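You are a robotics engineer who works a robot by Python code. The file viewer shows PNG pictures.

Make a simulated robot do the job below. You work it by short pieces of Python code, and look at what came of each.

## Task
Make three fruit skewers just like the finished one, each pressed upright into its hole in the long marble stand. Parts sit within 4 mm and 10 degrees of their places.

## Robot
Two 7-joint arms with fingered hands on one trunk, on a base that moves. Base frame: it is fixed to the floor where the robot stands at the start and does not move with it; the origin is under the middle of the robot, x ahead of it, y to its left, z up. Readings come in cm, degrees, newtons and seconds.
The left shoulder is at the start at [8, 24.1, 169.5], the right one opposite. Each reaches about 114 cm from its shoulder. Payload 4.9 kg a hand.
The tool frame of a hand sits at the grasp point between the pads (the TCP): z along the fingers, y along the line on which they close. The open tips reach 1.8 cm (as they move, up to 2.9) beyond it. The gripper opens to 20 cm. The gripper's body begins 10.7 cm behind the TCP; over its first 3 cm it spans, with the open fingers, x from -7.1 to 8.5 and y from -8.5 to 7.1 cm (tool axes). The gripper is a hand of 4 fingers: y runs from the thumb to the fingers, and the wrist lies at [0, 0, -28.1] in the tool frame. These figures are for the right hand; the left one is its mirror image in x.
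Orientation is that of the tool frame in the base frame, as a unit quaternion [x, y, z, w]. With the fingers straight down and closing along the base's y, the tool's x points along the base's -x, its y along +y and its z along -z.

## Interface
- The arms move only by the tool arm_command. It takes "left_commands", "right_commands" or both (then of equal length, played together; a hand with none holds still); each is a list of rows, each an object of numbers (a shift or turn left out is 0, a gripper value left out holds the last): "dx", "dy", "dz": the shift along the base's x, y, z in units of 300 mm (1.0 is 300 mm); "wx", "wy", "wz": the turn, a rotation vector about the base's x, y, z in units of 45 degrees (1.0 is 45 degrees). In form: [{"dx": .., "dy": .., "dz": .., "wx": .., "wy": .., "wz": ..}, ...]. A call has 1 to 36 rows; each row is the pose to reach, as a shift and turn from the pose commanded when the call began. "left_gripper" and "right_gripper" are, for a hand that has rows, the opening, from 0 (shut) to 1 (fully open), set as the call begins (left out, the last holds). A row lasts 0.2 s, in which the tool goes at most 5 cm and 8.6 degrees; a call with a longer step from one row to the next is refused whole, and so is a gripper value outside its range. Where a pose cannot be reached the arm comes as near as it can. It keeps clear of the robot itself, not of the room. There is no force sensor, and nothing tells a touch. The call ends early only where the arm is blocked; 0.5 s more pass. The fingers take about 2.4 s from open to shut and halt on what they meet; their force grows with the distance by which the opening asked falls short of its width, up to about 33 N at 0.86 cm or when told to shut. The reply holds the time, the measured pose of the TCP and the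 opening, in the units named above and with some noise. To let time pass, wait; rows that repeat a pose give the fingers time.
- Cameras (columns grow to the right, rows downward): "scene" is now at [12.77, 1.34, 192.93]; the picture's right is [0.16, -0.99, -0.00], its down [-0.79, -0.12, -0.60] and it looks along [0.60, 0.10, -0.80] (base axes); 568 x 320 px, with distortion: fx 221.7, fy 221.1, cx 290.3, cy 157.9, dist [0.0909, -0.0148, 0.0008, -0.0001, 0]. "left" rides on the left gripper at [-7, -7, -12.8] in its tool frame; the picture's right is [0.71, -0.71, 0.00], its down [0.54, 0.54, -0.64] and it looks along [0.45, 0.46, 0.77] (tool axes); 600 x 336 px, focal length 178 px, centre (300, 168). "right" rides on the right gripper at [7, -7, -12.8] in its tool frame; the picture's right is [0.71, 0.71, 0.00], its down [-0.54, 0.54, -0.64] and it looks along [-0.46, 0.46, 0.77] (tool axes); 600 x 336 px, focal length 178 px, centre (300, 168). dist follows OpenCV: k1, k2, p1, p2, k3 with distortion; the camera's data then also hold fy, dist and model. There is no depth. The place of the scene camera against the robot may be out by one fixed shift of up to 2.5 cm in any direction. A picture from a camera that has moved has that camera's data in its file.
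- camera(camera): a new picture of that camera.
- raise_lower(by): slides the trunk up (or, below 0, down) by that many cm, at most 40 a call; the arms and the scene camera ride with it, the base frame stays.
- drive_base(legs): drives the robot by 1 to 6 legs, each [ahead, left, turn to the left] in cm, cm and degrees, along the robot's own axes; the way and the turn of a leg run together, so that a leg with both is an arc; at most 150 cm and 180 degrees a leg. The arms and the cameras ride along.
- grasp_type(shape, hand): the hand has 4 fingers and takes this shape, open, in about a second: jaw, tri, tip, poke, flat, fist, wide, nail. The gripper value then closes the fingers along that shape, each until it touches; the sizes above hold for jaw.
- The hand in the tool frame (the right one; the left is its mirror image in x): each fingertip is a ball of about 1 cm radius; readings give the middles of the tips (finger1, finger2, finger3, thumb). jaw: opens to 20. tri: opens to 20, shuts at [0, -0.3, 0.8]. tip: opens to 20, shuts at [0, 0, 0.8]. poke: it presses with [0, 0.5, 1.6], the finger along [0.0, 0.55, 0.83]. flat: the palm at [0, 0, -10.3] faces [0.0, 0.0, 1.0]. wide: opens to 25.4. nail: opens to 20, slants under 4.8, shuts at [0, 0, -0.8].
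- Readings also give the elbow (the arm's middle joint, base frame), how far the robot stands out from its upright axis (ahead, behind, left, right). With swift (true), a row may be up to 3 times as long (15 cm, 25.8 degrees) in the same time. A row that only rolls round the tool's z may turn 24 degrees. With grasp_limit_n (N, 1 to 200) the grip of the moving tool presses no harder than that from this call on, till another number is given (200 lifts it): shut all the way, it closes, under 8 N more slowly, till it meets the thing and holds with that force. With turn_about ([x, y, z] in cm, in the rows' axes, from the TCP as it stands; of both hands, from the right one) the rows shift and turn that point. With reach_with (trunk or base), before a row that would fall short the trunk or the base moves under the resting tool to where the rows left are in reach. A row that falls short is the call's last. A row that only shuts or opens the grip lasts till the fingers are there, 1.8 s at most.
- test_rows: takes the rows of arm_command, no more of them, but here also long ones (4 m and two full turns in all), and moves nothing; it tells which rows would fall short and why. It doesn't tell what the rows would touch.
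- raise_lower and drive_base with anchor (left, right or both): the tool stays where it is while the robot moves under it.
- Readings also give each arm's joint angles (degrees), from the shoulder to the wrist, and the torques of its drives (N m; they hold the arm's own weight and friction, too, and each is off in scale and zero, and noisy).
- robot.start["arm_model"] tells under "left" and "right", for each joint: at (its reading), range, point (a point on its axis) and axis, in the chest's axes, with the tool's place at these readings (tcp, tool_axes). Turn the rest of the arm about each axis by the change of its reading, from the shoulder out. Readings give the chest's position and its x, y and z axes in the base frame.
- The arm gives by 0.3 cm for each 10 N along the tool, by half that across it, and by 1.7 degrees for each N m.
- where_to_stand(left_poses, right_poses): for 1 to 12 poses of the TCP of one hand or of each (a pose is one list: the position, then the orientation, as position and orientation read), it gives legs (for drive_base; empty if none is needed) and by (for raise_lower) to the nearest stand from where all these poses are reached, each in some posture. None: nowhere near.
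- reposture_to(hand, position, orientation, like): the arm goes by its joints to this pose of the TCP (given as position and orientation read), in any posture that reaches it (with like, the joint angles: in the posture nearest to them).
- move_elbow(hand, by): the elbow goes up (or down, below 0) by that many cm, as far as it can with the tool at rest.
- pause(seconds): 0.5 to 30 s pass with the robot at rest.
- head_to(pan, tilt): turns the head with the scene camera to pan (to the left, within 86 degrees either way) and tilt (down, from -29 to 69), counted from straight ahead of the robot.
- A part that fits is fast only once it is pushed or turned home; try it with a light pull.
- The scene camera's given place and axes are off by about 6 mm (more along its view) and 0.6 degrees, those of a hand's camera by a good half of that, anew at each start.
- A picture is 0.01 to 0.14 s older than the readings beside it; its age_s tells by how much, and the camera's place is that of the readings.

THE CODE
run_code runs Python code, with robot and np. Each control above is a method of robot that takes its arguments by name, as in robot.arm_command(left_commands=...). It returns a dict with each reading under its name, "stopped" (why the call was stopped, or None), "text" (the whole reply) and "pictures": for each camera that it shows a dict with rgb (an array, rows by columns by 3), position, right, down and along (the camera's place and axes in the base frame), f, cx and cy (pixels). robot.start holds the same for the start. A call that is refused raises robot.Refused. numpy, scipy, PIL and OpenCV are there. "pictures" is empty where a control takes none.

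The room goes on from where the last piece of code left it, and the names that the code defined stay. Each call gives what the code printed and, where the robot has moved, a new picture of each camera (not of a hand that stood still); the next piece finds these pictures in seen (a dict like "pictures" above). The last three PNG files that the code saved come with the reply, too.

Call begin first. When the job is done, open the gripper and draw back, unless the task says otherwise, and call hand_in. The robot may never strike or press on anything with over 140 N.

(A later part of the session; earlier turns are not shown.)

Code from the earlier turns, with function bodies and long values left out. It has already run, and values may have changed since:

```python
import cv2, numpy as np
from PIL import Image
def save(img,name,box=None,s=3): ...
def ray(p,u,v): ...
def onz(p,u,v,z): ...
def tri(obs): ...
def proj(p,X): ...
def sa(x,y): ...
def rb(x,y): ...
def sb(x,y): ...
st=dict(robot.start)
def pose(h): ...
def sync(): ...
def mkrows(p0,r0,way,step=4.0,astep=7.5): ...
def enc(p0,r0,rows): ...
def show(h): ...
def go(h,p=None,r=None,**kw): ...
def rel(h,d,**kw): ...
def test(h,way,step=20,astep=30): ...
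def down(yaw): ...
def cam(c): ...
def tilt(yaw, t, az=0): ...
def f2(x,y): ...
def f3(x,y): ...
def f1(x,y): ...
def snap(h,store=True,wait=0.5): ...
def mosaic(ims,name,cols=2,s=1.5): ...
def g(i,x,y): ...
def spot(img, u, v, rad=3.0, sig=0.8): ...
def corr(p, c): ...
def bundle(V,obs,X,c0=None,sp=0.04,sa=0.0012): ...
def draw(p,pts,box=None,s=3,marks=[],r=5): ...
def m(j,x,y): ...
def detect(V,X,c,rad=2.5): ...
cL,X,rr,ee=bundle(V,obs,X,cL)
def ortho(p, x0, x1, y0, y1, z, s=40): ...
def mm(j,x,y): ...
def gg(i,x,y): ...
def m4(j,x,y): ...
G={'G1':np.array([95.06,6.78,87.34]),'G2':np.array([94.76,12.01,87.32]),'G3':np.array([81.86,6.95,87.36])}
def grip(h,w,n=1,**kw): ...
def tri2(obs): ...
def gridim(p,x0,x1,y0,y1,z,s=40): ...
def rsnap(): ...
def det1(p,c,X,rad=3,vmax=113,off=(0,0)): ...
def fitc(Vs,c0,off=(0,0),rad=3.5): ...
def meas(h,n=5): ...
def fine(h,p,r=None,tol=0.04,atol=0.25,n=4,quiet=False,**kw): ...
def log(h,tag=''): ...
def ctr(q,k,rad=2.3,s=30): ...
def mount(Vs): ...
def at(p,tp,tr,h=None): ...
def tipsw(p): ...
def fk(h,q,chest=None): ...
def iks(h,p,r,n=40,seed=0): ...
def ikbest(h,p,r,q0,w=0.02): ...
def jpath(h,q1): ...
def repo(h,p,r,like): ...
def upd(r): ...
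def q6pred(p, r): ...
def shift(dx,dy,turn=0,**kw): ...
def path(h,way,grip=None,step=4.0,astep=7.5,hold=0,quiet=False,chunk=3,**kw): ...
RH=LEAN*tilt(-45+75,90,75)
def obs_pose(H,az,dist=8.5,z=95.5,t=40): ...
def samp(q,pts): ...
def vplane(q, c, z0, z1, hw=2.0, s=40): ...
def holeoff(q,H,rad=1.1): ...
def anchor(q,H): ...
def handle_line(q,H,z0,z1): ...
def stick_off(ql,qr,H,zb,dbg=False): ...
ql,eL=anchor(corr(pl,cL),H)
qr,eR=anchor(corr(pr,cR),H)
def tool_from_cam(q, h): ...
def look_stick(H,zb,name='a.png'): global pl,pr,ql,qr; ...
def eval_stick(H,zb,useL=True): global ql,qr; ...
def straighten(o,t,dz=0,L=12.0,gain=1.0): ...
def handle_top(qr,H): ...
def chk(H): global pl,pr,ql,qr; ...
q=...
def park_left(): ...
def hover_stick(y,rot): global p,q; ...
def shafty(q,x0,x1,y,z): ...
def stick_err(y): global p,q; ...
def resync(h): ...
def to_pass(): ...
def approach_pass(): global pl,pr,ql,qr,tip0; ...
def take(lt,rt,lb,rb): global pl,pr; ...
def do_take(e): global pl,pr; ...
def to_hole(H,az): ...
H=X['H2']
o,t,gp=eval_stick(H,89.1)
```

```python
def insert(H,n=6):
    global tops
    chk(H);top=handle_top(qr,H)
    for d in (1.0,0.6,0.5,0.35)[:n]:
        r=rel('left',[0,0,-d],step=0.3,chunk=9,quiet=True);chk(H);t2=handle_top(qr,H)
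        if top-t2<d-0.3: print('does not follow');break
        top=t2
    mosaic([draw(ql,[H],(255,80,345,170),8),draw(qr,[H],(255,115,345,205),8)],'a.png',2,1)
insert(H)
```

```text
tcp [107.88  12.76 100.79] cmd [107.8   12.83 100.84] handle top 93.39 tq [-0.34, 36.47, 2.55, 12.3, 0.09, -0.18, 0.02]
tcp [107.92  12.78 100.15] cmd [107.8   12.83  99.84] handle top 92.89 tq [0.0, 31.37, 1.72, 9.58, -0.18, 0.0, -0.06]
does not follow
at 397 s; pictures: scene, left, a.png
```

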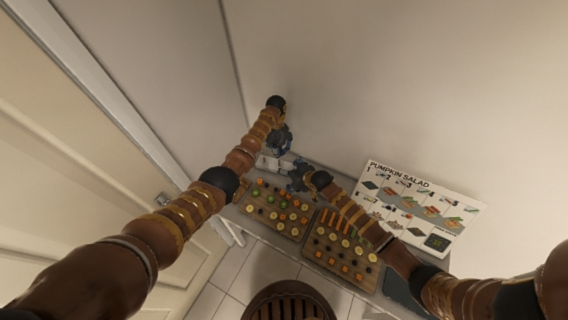

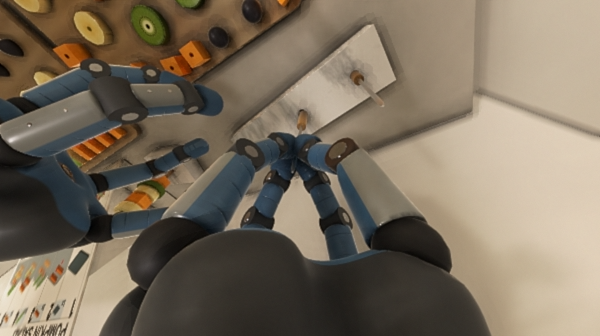

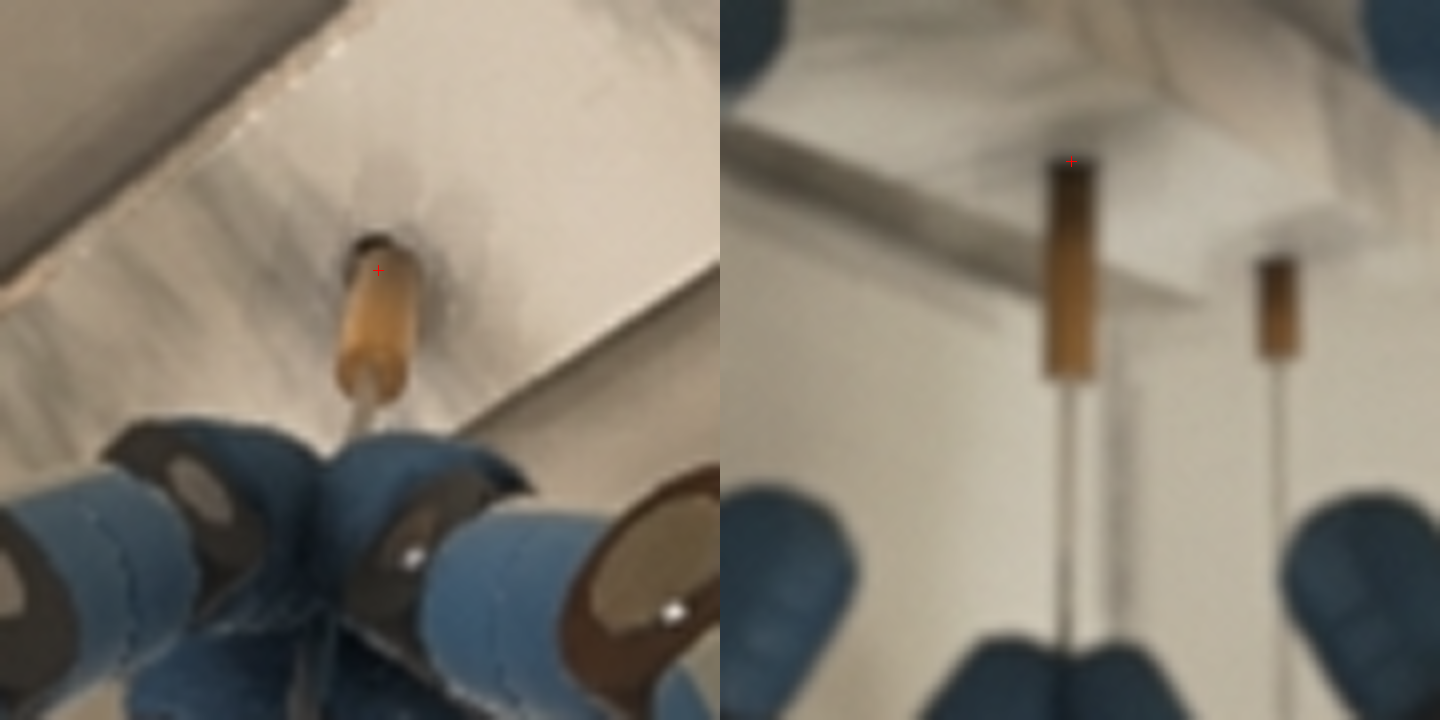

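```python
r=rel('left',[0,0,0.8],step=0.4,quiet=True,hold=1)
r=rel('left',[-0.17*0.42,-0.17*0.9,0],quiet=True,hold=1);o,t,gp=eval_stick(H,88.9)
```

```text
anch [ 0.22 -0.26] [0.1  0.33] handle off [-0.09 -0.04] tilt [-1.46 -0.48] grip off [-0.31  0.03] gz 99.83 handle z 88.49 93.04
at 400 s; pictures: scene, left, a.png
```

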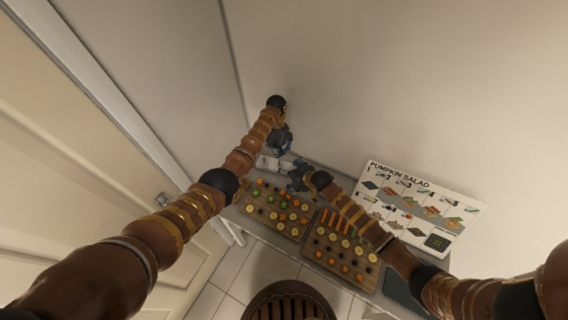

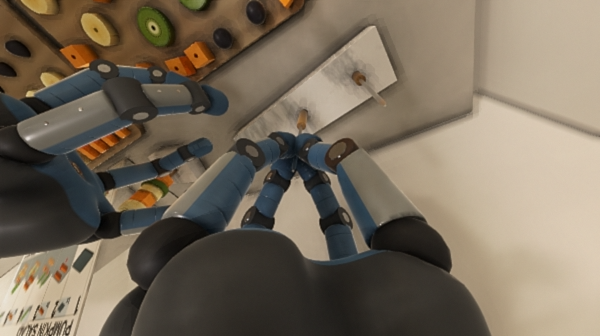

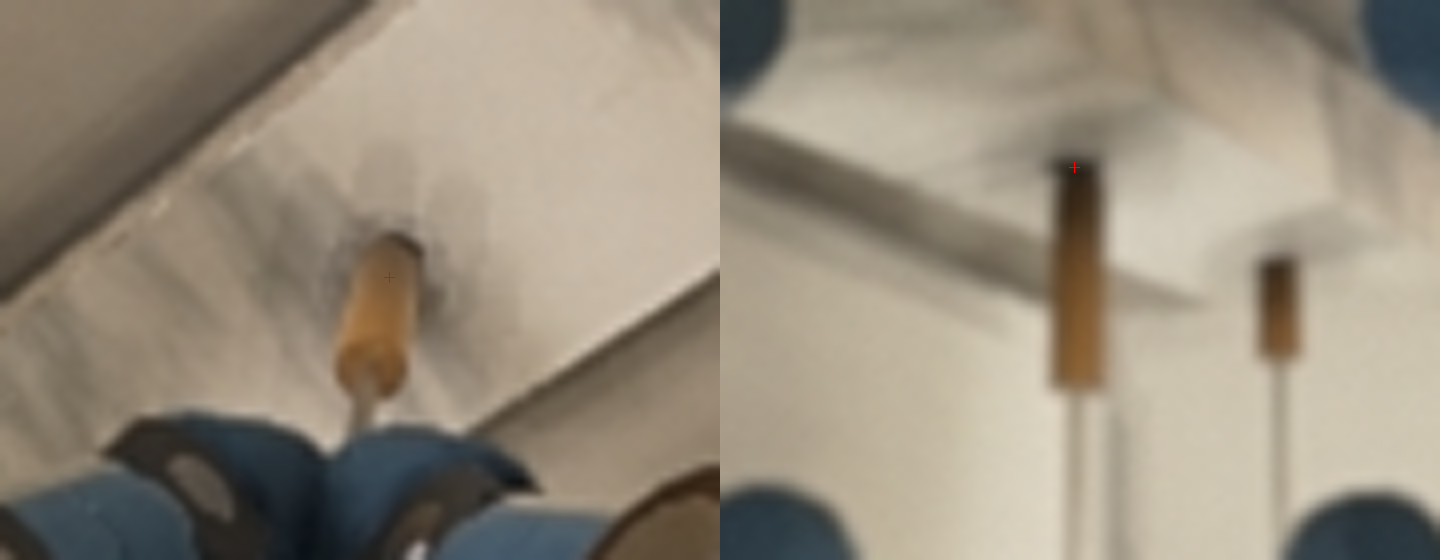

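```python
r=rel('left',[0,0,-0.5],step=0.25,chunk=9,quiet=True);chk(H)
r=rel('left',[0.05,0,-0.4],step=0.25,chunk=9,quiet=True);chk(H)
mosaic([draw(ql,[H],(255,80,345,170),8),draw(qr,[H],(255,115,345,205),8)],'a.png',2,1)
```

```text
tcp [107.72  12.64 100.27] cmd [107.73  12.68 100.14] handle top 92.86 tq [-0.49, 36.56, 2.23, 11.39, 0.1, -0.13, -0.07]
tcp [107.85  12.66  99.74] cmd [107.78  12.68  99.74] handle top 92.39 tq [-0.11, 36.04, 2.4, 12.08, 0.09, -0.2, -0.13]
at 403 s; pictures: scene, left, a.png
```

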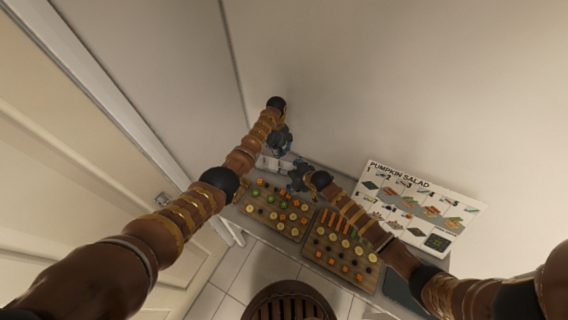

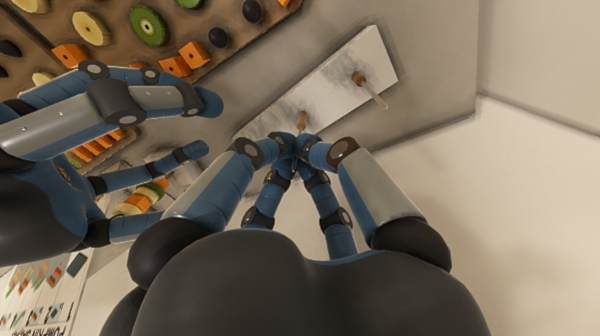

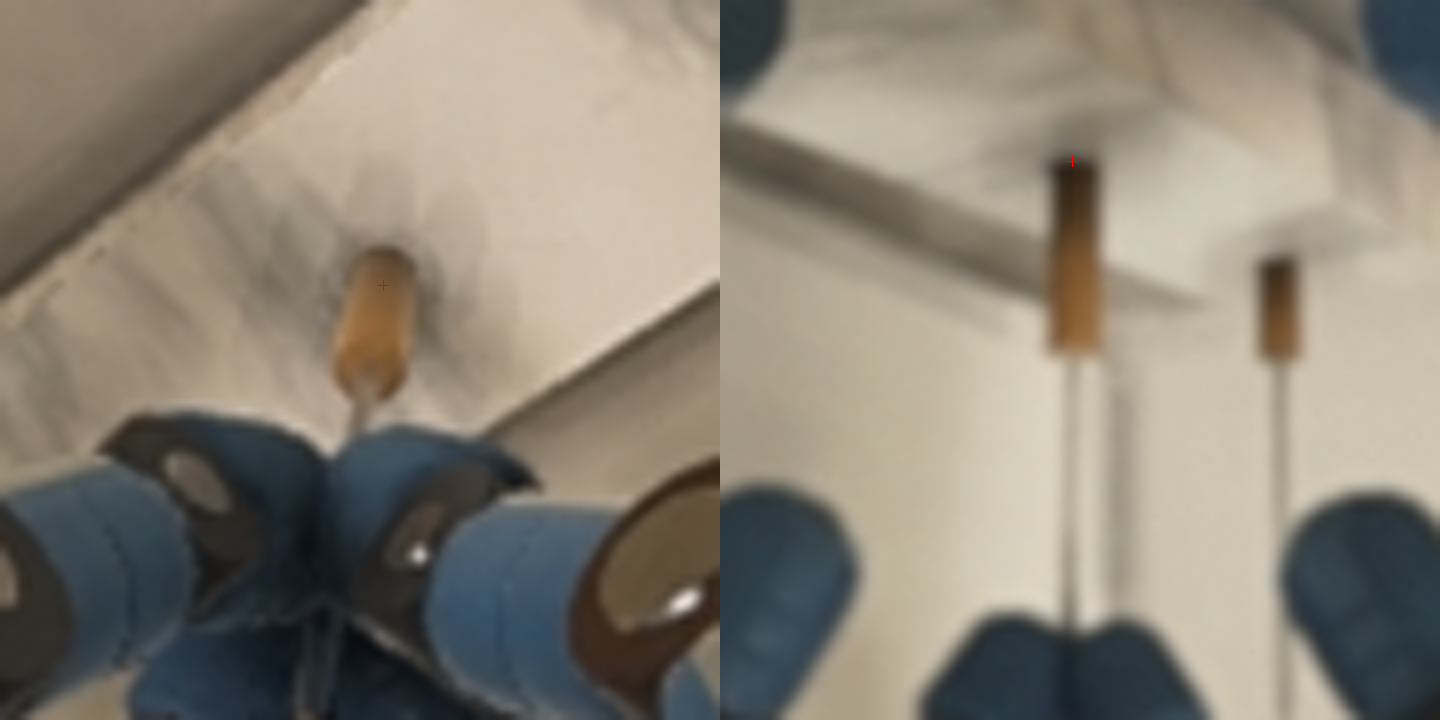

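```python
def press_home(H):
    z=None
    for i in range(8):
        top=handle_top(qr,H);d=float(np.clip(top-90.8,0.3,0.7))
        r=rel('left',[0,0,-d],step=0.3,chunk=9,quiet=True);chk(H)
        if st['left_joint torques'][1]<T0-5: break
T0=36.3;press_home(H)
```

```text
tcp [107.77  12.7   98.84] cmd [107.78  12.68  99.04] handle top 91.59 tq [-0.24, 36.72, 1.75, 11.74, 0.02, -0.24, -0.1]
tcp [107.73  12.69  98.26] cmd [107.78  12.68  98.34] handle top 91.01 tq [0.33, 36.69, 1.99, 11.8, -0.01, -0.29, -0.03]
tcp [107.88  12.76  98.2 ] cmd [107.78  12.68  98.04] handle top 91.01 tq [-0.37, 32.93, 2.0, 10.7, 0.25, -0.1, -0.05]
tcp [107.84  12.85  98.17] cmd [107.78  12.68  97.74] handle top 90.99 tq [-1.53, 29.87, 1.42, 8.53, 0.3, 0.16, -0.15]
at 408 s; pictures: scene, left
```

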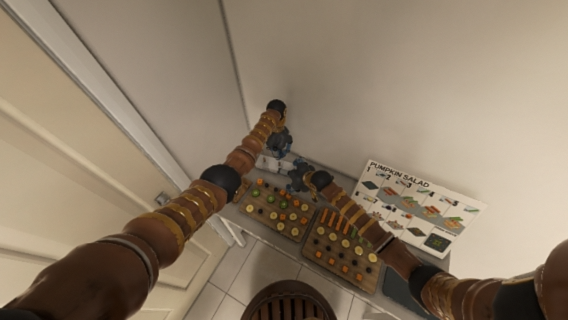

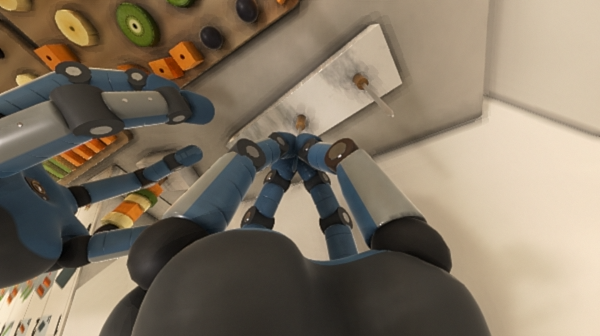

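```python
print(handle_top(qr,X['H3']),handle_top(qr,X['H2']))
for d in (-0.15,0.65,0.17):
    r=rel('left',[0,0,d],step=0.3,chunk=9,quiet=True);chk(H)
```

```text
90.91 90.99
tcp [107.96  12.84  97.97] cmd [107.78  12.68  97.59] handle top 91.01 tq [-1.41, 28.78, 1.45, 7.93, 0.37, 0.22, -0.15]
tcp [107.84  12.85  98.24] cmd [107.78  12.68  98.24] handle top 90.99 tq [-0.92, 35.24, 1.9, 11.56, 0.37, -0.93, -0.03]
tcp [107.84  12.84  98.29] cmd [107.78  12.68  98.41] handle top 90.99 tq [-1.27, 37.25, 2.07, 12.4, 0.58, -1.08, -0.1]
at 412 s; pictures: scene
```

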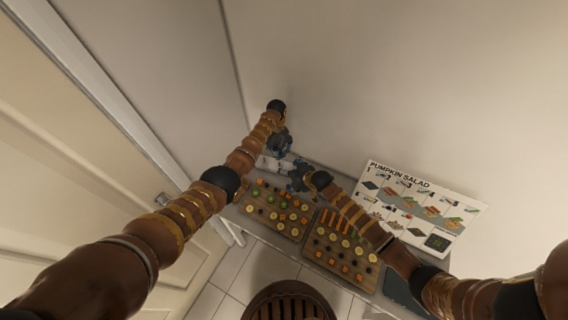

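```python
for d in (0.15,-0.55):
    r=rel('left',[0,0,d],step=0.3,chunk=9,quiet=True);chk(H)
grip('left',3.0,4);chk(H)
mosaic([draw(ql,[H],(255,80,345,190),7),draw(qr,[H],(255,115,345,225),7)],'a.png',2,1)
```

```text
tcp [107.92  12.62  98.53] cmd [107.78  12.68  98.56] handle top 91.39 tq [-0.44, 36.43, 2.39, 11.5, 0.05, -0.11, -0.11]
tcp [107.92  12.73  98.17] cmd [107.78  12.68  98.01] handle top 91.01 tq [-0.83, 33.91, 1.79, 10.6, 0.43, -0.03, -0.09]
tcp [107.89  12.6   97.9 ] cmd [107.78  12.68  98.01] handle top 90.99 tq [-0.22, 36.73, 2.1, 11.53, -0.01, -0.13, -0.09]
at 418 s; pictures: scene, left, a.png
```

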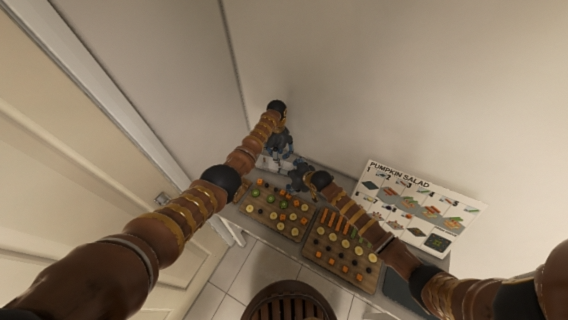

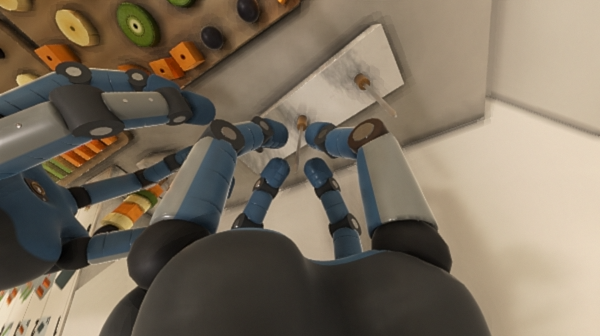

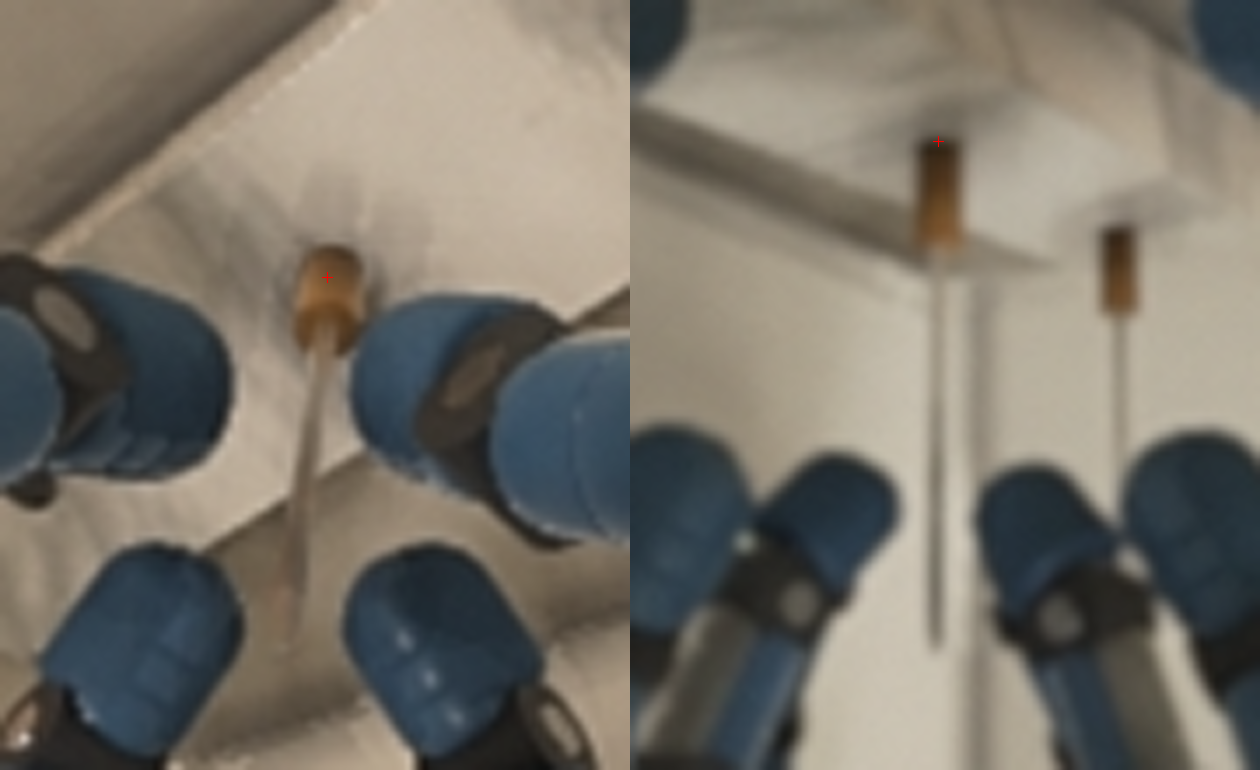

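```python
grip('left',0,6,grasp_limit_n=6);chk(H)
for d in (-0.35,-0.3,0.55,0.2,-0.15):
    r=rel('left',[0,0,d],step=0.3,chunk=9,quiet=True);chk(H)
grip('left',3.0,4);chk(H)
```

```text
tcp [107.79  12.66  97.93] cmd [107.78  12.68  98.01] handle top 90.99 tq [-0.9, 36.93, 2.23, 11.97, 0.41, -1.2, -0.01]
tcp [107.8   12.63  97.87] cmd [107.78  12.68  97.66] handle top 90.99 tq [-1.6, 32.4, 1.54, 10.41, 0.57, -0.68, -0.1]
tcp [107.88  12.76  97.76] cmd [107.78  12.68  97.36] handle top 91.04 tq [-1.43, 29.77, 1.33, 8.06, 0.44, -0.24, -0.05]
tcp [107.6   12.84  97.86] cmd [107.78  12.68  97.91] handle top 91.01 tq [-1.27, 34.73, 1.85, 11.37, 0.54, -1.22, -0.03]
tcp [107.86  12.73  97.92] cmd [107.78  12.68  98.11] handle top 90.99 tq [-1.8, 37.5, 2.4, 12.5, 0.79, -1.23, -0.05]
tcp [107.86  12.75  97.89] cmd [107.78  12.68  97.96] handle top 90.99 tq [-1.51, 35.55, 1.98, 11.69, 0.53, -1.01, -0.07]
tcp [107.91  12.75  97.95] cmd [107.78  12.68  97.96] handle top 90.99 tq [-0.6, 36.72, 2.09, 12.17, 0.07, -0.19, -0.03]
at 430 s; pictures: scene
```

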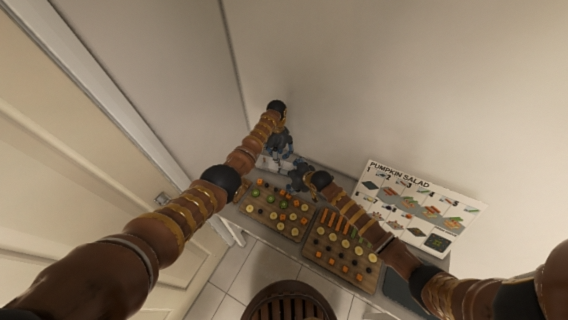

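```python
r=path('right',[([99,-3,100],tilt(20,30,65)),([93,-6,102],down(0))],step=3,astep=6,grip=2.6/20)
park_left()
r=upd(robot.raise_lower(by=160-st['chest position'][2]));upd(robot.pause(seconds=0.7));sync()
r=shift(0.5,11)
R3=tilt(-44.6,8,90)
print(ikbest('right',np.array([85.6,30.3,88]),R3,st['right_joint angles']).round(0))
r=path('right',[([89,14,99],down(-30)),([86,27,96],R3)],step=3,astep=6)
r=go('right',np.array([85.75,30.2,87.2])-R3.apply([0,0,3.6]),R3,step=1.5)
e,tp=stick_err(30.4)
Image.fromarray(draw(q,[],(220,40,380,220),5)).save('a.png')
```

```text
right t 431.8 p [ 92.97  -6.02 101.89] err [-0.03 -0.02 -0.11] aerr [ 0.    0.11 -0.11] w 2.46 elb [79.76, -45.23, 122.58] q [45.4, 16.7, -79.7, 104.1, 17.0, -106.3, -16.7]
left t 434.3 p [107.79  12.71 103.56] err [0.01 0.03 0.06] aerr [0.21 0.09 0.18] w 2.97 elb [66.48, 4.36, 132.11] q [-10.9, 37.6, -15.8, 59.3, 9.3, -95.5, -54.7]
left t 436.5 p [ 95.96  10.74 101.9 ] err [-0.04  0.06 -0.1 ] aerr [-0.22  0.05  0.03] w 2.99 elb [52.02, 0.05, 122.98] q [-4.4, 14.8, -15.0, 91.3, 6.0, -97.7, -53.9]
left t 438.6 p [84.19  7.88 97.93] err [ 0.19 -0.12 -0.07] aerr [-0.11 -0.21 -0.23] w 2.99 elb [40.9, -6.06, 120.07] q [-1.6, -1.9, -13.3, 105.4, 2.3, -95.7, -54.5]
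left t 442.0 p [63.01  2.96 93.92] err [ 0.01 -0.04 -0.08] aerr [-0.1  -0.05  0.28] w 2.99 elb [25.16, -15.47, 122.8] q [-1.6, -25.4, -7.2, 119.9, -2.9, -94.5, -61.4]
left t 446.7 p [63.38 14.03 88.84] err [0. 0. 0.] aerr [0. 0. 0.] w 2.99 elb [25.94, -4.7, 117.92] q [-1.3, -25.4, -7.3, 119.6, -3.0, -94.3, -61.6]
right t 446.7 p [93.5   4.83 96.79] err [0. 0. 0.] aerr [0. 0. 0.] w 2.48 elb [80.11, -34.17, 117.69] q [44.9, 16.9, -79.2, 103.4, 17.3, -105.8, -17.0]
[45.82, -19.91, 34.2] [46.02, -19.86, 160.02]
[ -8.  35. -58.  60.  30. -74.  45.  84. -14. 125.  41.   0.]
right t 450.0 p [85.88 27.13 96.28] err [-0.12  0.13  0.28] aerr [-0.01 -0.18  0.05] w 2.48 elb [83.85, -18.61, 122.59] q [-1.5, 29.9, -54.6, 79.7, 24.0, -89.4, 44.4]
right t 451.1 p [85.64 30.05 90.79] err [-0.11  0.35  0.03] aerr [-0.32 -0.3  -0.07] w 2.48 elb [83.58, -14.91, 124.07] q [-7.3, 33.5, -54.6, 66.4, 26.5, -79.7, 44.8]
shaft y 30.69862068965517 shoulder 83.5625 err [-0.13  0.11  0.  ] tcp [85.84 30.07 90.92]
at 452 s; pictures: scene, right, left, a.png
```

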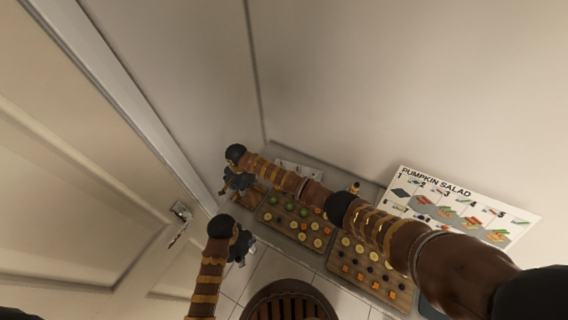

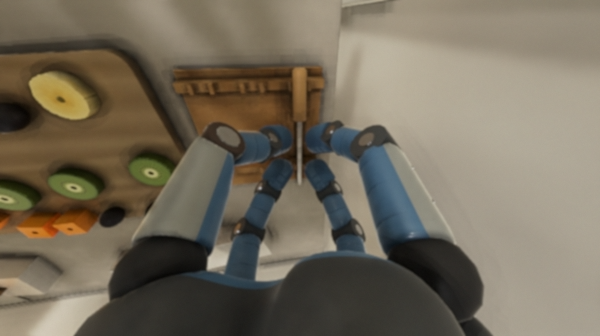

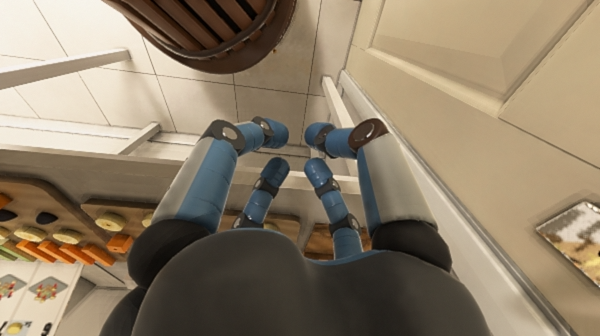

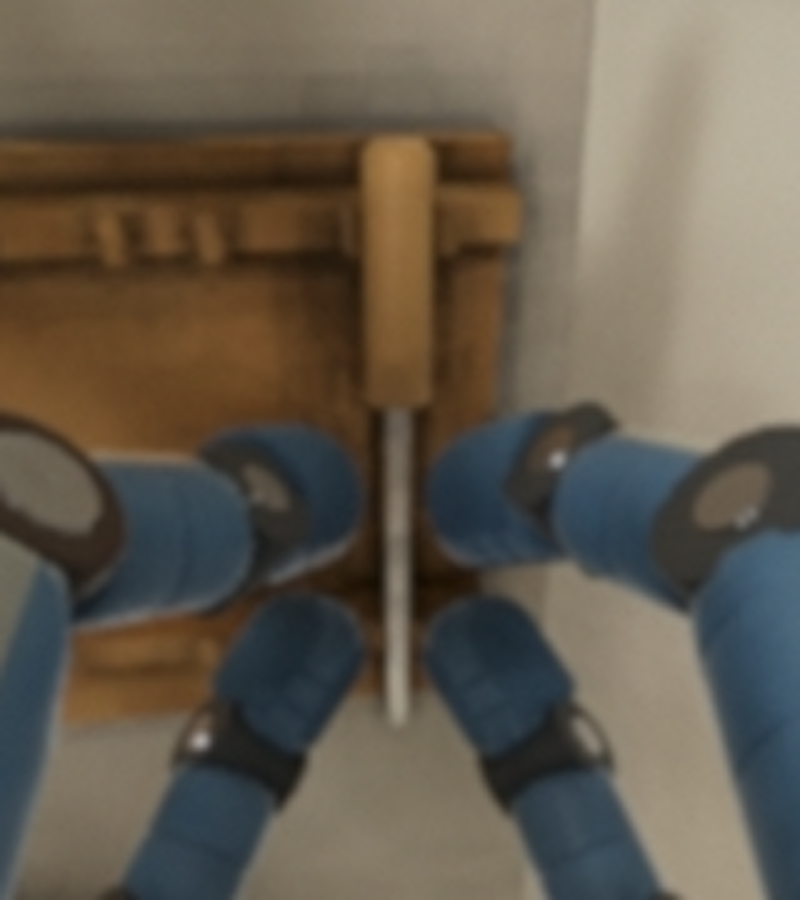

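```python
zt=R3.apply([0,0,1])
r=rel('right',e*0.7+zt*(87.98-tp[2])/zt[2],step=0.8);p=snap('right',store=False);i1=p['rgb']
grip('right',0,6,grasp_limit_n=15);p=snap('right',store=False);i2=p['rgb'];print(p['w'],p['tips'])
r=rel('right',[0,0,1.2],step=0.4,quiet=True);r=rel('right',[0,-0.3,2.0],step=0.6);p=snap('right',store=False)
mosaic([i[40:220,220:380] for i in (i1,i2,p['rgb'])],'a.png',3,3.5)
```

```text
right t 453.2 p [85.75 30.34 87.95] err [0.09 0.15 0.13] aerr [-0.02 -0.17 -0.06] w 2.48 elb [82.95, -14.25, 124.49] q [-9.6, 33.9, -54.0, 60.8, 26.9, -75.1, 43.9]
0.8 [[ 1.2   0.13  0.72]
 [ 0.1   1.16  0.65]
 [-1.15 -0.15  0.78]
 [ 0.06 -1.18  0.67]]
right t 458.8 p [85.73 30.04 91.07] err [0.07 0.15 0.05] aerr [-0.02 -0.17 -0.06] w 0.83 elb [83.57, -15.2, 123.92] q [-7.4, 33.1, -53.8, 67.0, 26.0, -80.1, 44.4]
at 459 s; pictures: scene, right, a.png
```

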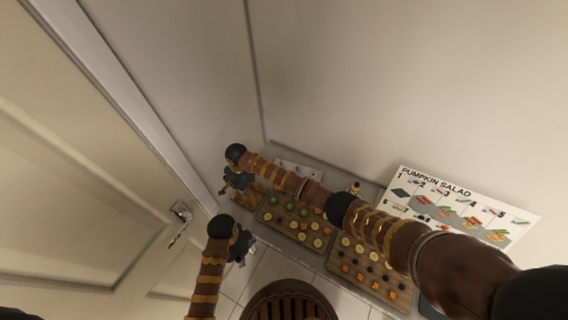

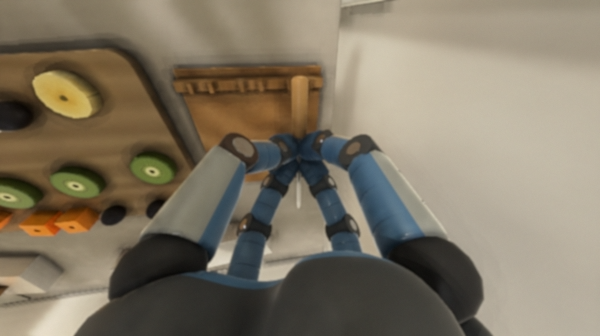

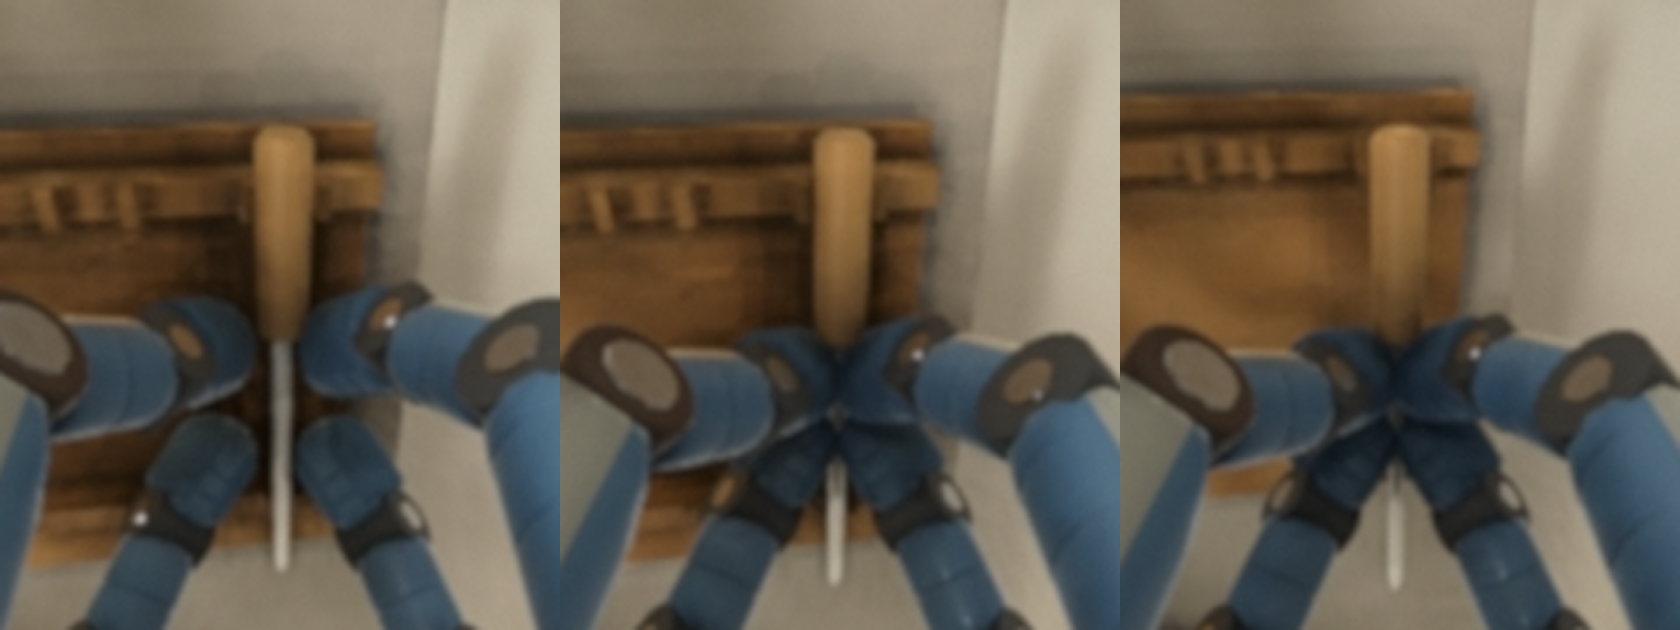

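```python
to_pass()
b=np.array([0,2,-14,117,0,-97,-45.]);jpath('left',b)
approach_pass()
```

```text
right t 460.7 p [88.11 21.15 99.25] err [0.11 0.15 0.25] aerr [ 0.16 -0.28  0.09] w 0.77 elb [85.97, -20.47, 122.8] q [5.7, 31.0, -59.6, 85.8, 26.6, -101.1, 29.8]
left t 463.4 p [63.06  3.   88.79] err [0. 0. 0.] aerr [0. 0. 0.] w 2.99 elb [25.61, -15.43, 117.96] q [-1.3, -25.5, -7.3, 119.6, -3.0, -94.2, -61.5]
right t 463.4 p [87.71 10.08 99.2 ] err [0. 0. 0.] aerr [0. 0. 0.] w 0.0 elb [85.82, -31.4, 122.96] q [5.4, 31.2, -59.5, 85.6, 26.9, -101.3, 30.0]
[45.38, -30.91, 34.2] [45.54, -30.59, 160.24]
right t 468.4 p [ 95.95   6.89 103.89] err [-0.05 -0.11 -0.11] aerr [-0.09  0.33  0.02] w 0.0 elb [92.22, -34.75, 130.75] q [18.2, 38.8, -72.3, 84.2, 37.0, -96.3, -31.6]
right t 470.6 p [ 98.01   5.77 104.01] err [ 0.01 -0.23  0.01] aerr [-0.15  0.21  0.15] w 0.0 elb [79.35, -52.89, 122.83] q [72.8, 21.7, -108.5, 104.5, 21.8, -52.0, -46.6]
right t 472.9 p [ 98.94   3.8  103.99] err [-0.06 -0.2  -0.01] aerr [0.26 0.09 0.17] w 0.0 elb [78.28, -56.22, 123.18] q [83.3, 24.1, -126.4, 77.5, 10.3, 30.8, -51.4]
right t 474.7 p [ 98.88   2.87 103.89] err [-0.12 -0.13 -0.11] aerr [0.04 0.11 0.22] w 0.0 elb [78.49, -57.08, 123.21] q [84.8, 25.0, -127.9, 78.4, 10.7, 30.8, -51.3]
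0.0 [62.65  2.73 93.59] [ 0. -0. -1.] elb [ 25.39 -15.54 122.72]
0.17 [67.52  4.54 95.59] [ 0.06  0.02 -1.  ] elb [ 28.32 -13.8  121.63]
0.33 [72.23  6.29 97.96] [ 0.12  0.04 -0.99] elb [ 31.29 -11.99 120.81]
0.5 [ 76.73   7.97 100.68] [ 0.18  0.07 -0.98] elb [ 34.29 -10.14 120.28]
0.67 [ 81.02   9.58 103.73] [ 0.24  0.09 -0.97] elb [ 37.3   -8.25 120.02]
0.83 [ 85.08  11.08 107.09] [ 0.3   0.11 -0.95] elb [ 40.3   -6.32 120.05]
1.0 [ 88.88  12.48 110.73] [ 0.35  0.14 -0.93] elb [ 43.28  -4.39 120.35]
left t 477.7 p [ 82.05   8.06 104.09] err [0.05 0.06 0.09] aerr [-0.08  0.22 -0.29] w 2.99 elb [37.54, -7.58, 120.36] q [-3.3, -6.7, -8.3, 118.0, 4.8, -97.5, -46.8]
left t 479.5 p [ 89.08   8.21 112.19] err [0.08 0.21 0.19] aerr [0.12 0.16 0.31] w 2.99 elb [45.08, -3.65, 120.52] q [-5.2, 4.5, -10.6, 117.8, 6.1, -105.9, -30.6]
left t 480.6 p [ 96.11   3.07 113.65] err [ 0.02 -0.36 -0.28] aerr [0.15 0.33 0.24] w 3.95 elb [51.05, -2.68, 121.95] q [-13.4, 12.0, -11.5, 110.8, 5.0, -105.8, -22.1]
at 482 s; pictures: scene, right, left, a.png
```

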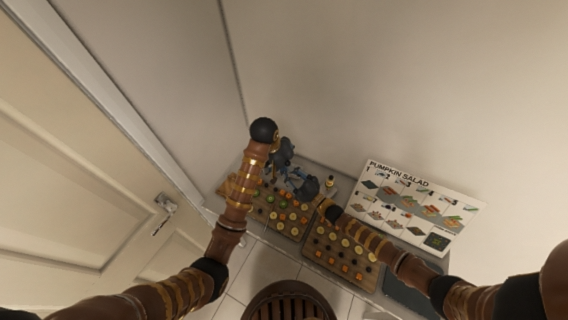

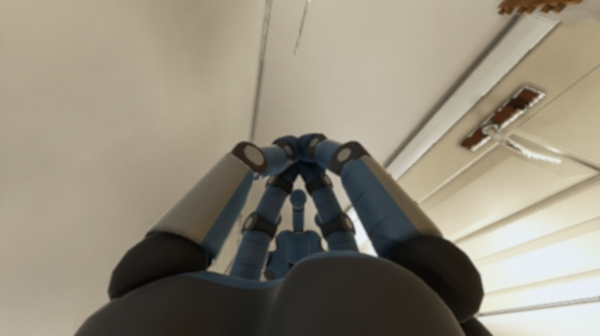

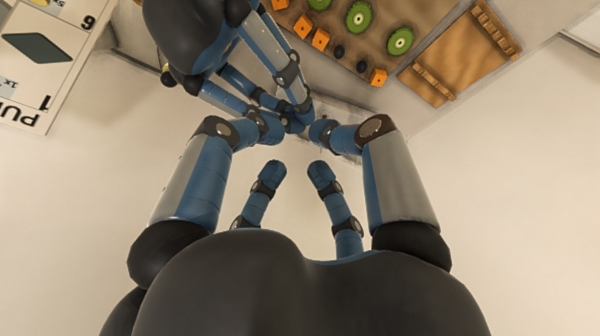

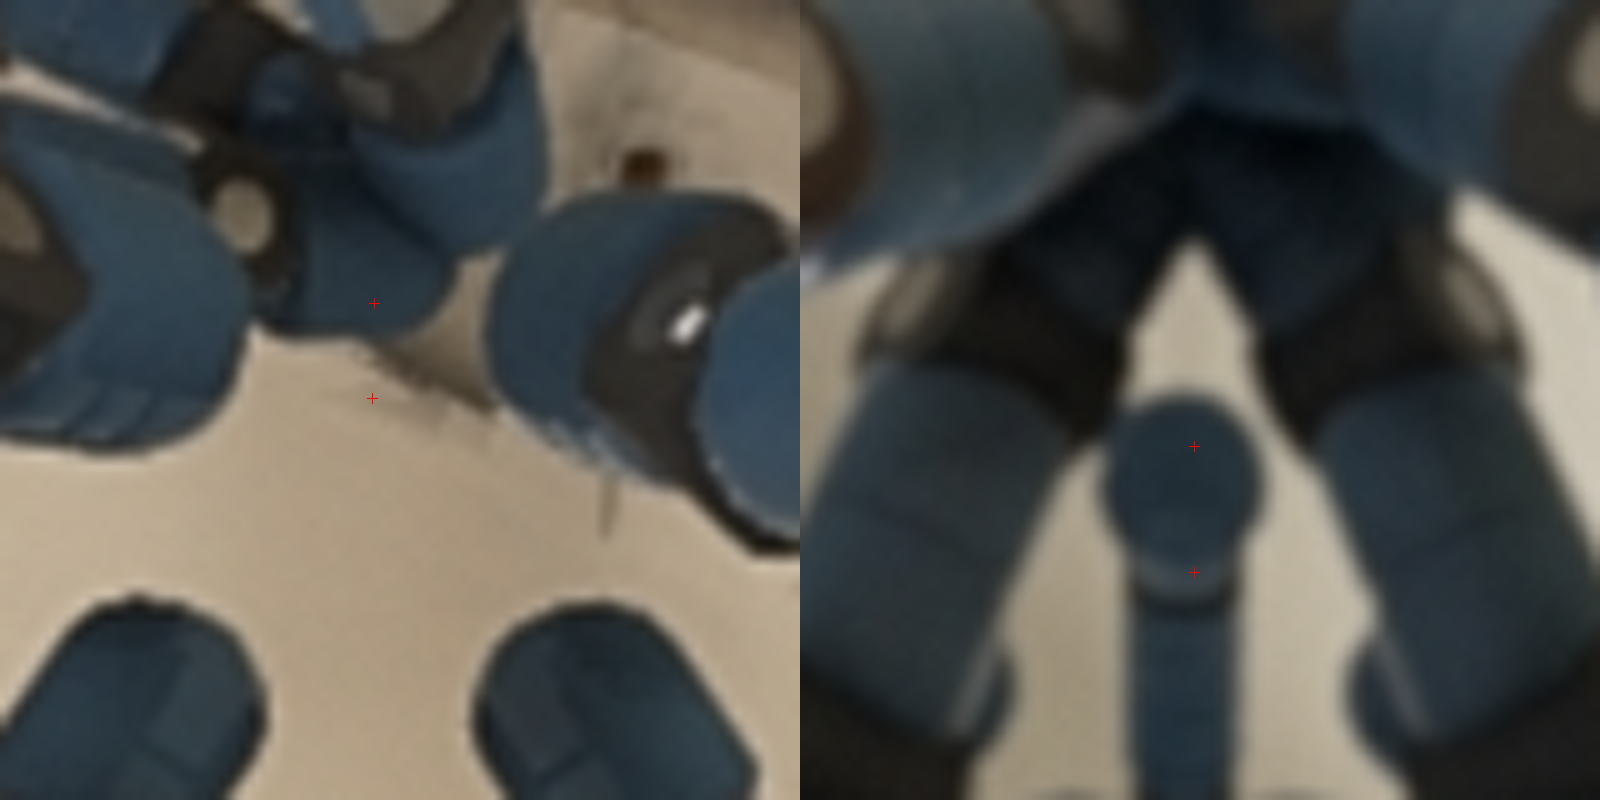

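```python
r=go('left',[88,10,110],tilt(-135,12,0),step=3,grip=8/20)
r=rel('right',-6*RH.apply([0,0,1]),step=2)
r=go('left',[86,12,102],down(-135),step=3)
p=snap('left');save(p['rgb'],'a.png',(120,0,480,200),4)
save(cam('scene')['rgb'],'b.png',(180,130,380,300),5)
```

```text
left t 483.4 p [ 87.86   9.97 109.93] err [-0.14 -0.03 -0.07] aerr [-0.1  -0.34 -0.08] w 8.06 elb [45.93, -3.07, 120.91] q [-4.1, 5.4, -9.9, 114.1, 5.5, -107.6, -62.9]
right t 484.4 p [ 97.29  -2.92 103.32] err [-0.22 -0.12 -0.23] aerr [0.13 0.28 0.27] w 0.0 elb [77.74, -62.04, 124.65] q [94.8, 29.9, -138.5, 82.7, 13.1, 33.4, -53.4]
left t 485.6 p [ 85.9   12.03 102.02] err [-0.1   0.03  0.02] aerr [-0.15  0.06 -0.08] w 8.06 elb [47.86, -1.88, 121.34] q [-3.7, 8.1, -10.2, 100.2, 1.5, -108.1, -64.9]
at 486 s; pictures: scene, right, left, a.png, b.png
```

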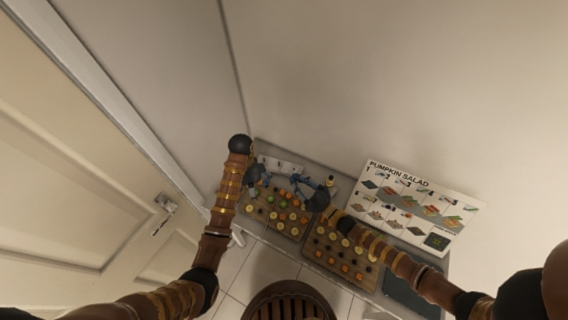

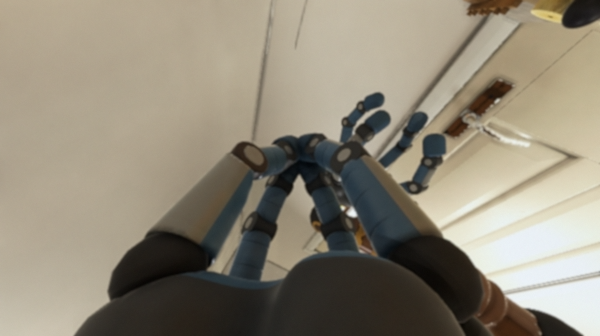

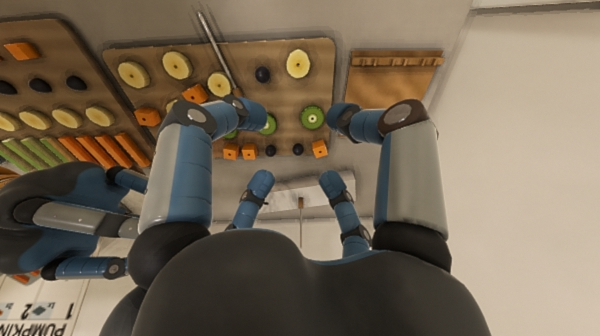

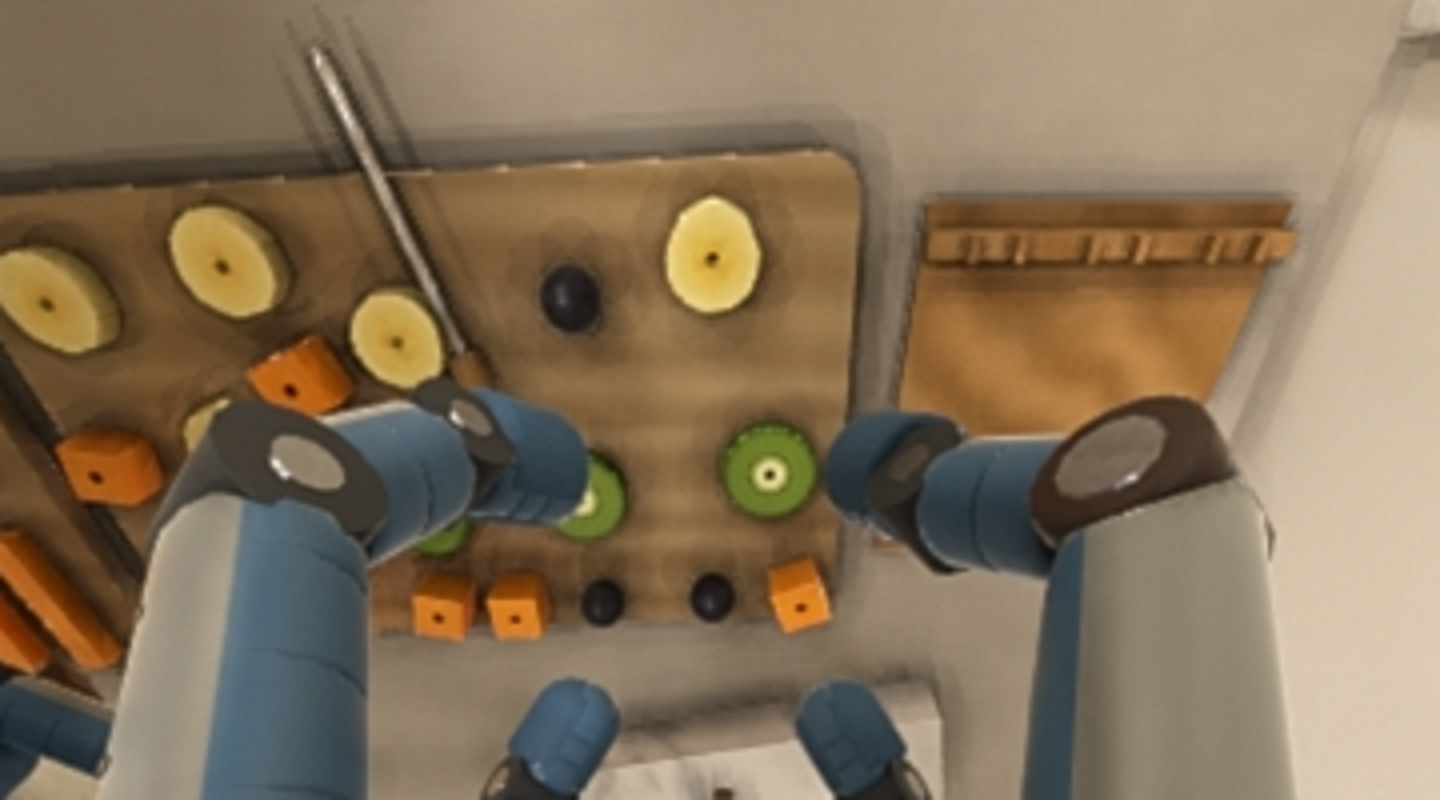

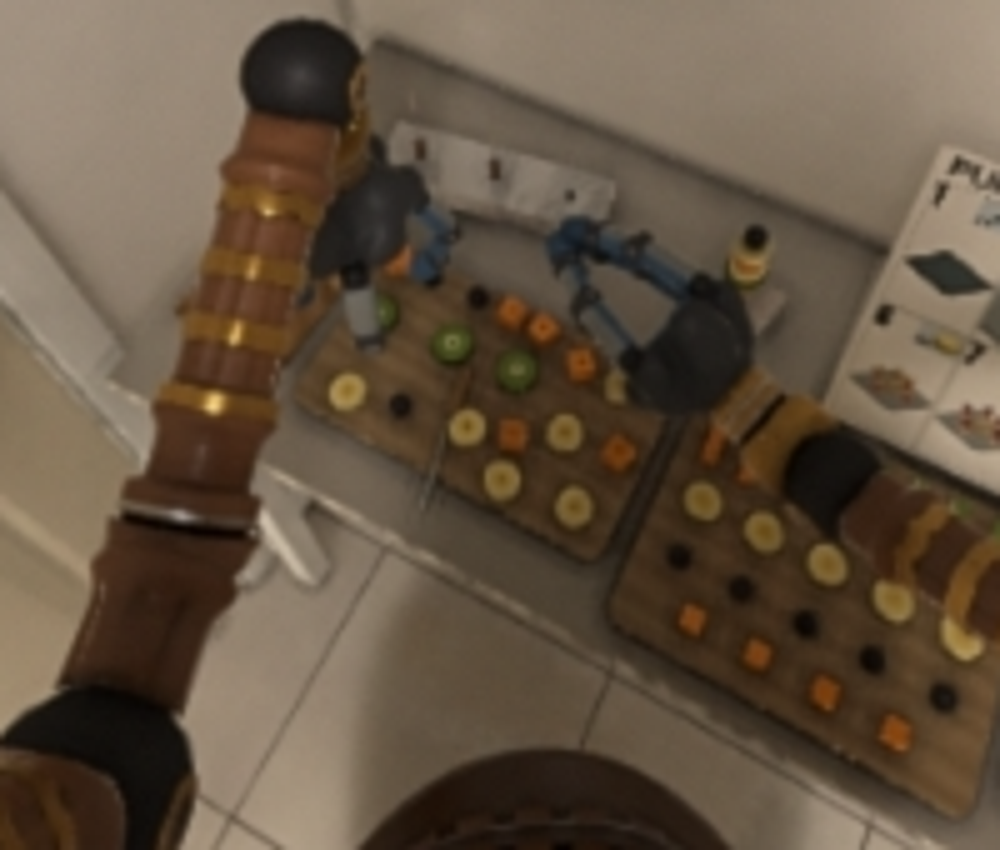

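```python
r=path('right',[([94,-10,106],tilt(25,45,75)),([90,-26,108],down(20))],step=3,astep=6,grip=3/20)
W=[]
for pos,yaw in [((91,3,97),-135),((84,12,97),-45),((85,-5,97),-200)]:
    r=go('left',pos,down(yaw),grip=3/20,step=4,astep=7.5,chunk=5);W.append(snap('left',wait=1))
mosaic([draw(corr(v,cL),list(X.values())+list(G.values()),(120,0,480,135),4) for v in W],'a.png',1,1)
```

```text
right t 490.7 p [ 90.02 -26.25 107.92] err [ 0.02 -0.25 -0.08] aerr [0.09 0.13 0.04] w 3.0 elb [93.1, -67.69, 136.79] q [77.6, 53.9, -123.8, 132.2, 42.3, -93.4, -11.6]
left t 491.9 p [90.97  2.92 96.62] err [-0.03 -0.08 -0.38] aerr [-0.09  0.21  0.03] w 3.18 elb [49.74, -2.93, 121.73] q [-11.3, 10.3, -14.8, 90.4, 2.6, -100.3, -52.8]
left t 496.6 p [84.01 11.94 96.95] err [ 0.01 -0.06 -0.05] aerr [-0.02  0.26  0.18] w 2.95 elb [45.33, -3.62, 120.64] q [-8.9, 4.7, -3.5, 97.4, 0.2, -102.1, 23.4]
left t 504.0 p [85.13 -5.13 96.95] err [ 0.13 -0.13 -0.05] aerr [ 0.17  0.32 -0.04] w 2.95 elb [43.63, -5.91, 120.36] q [-15.7, 1.6, -17.2, 101.0, 0.3, -102.5, -111.4]
at 505 s; pictures: scene, right, left, a.png
```

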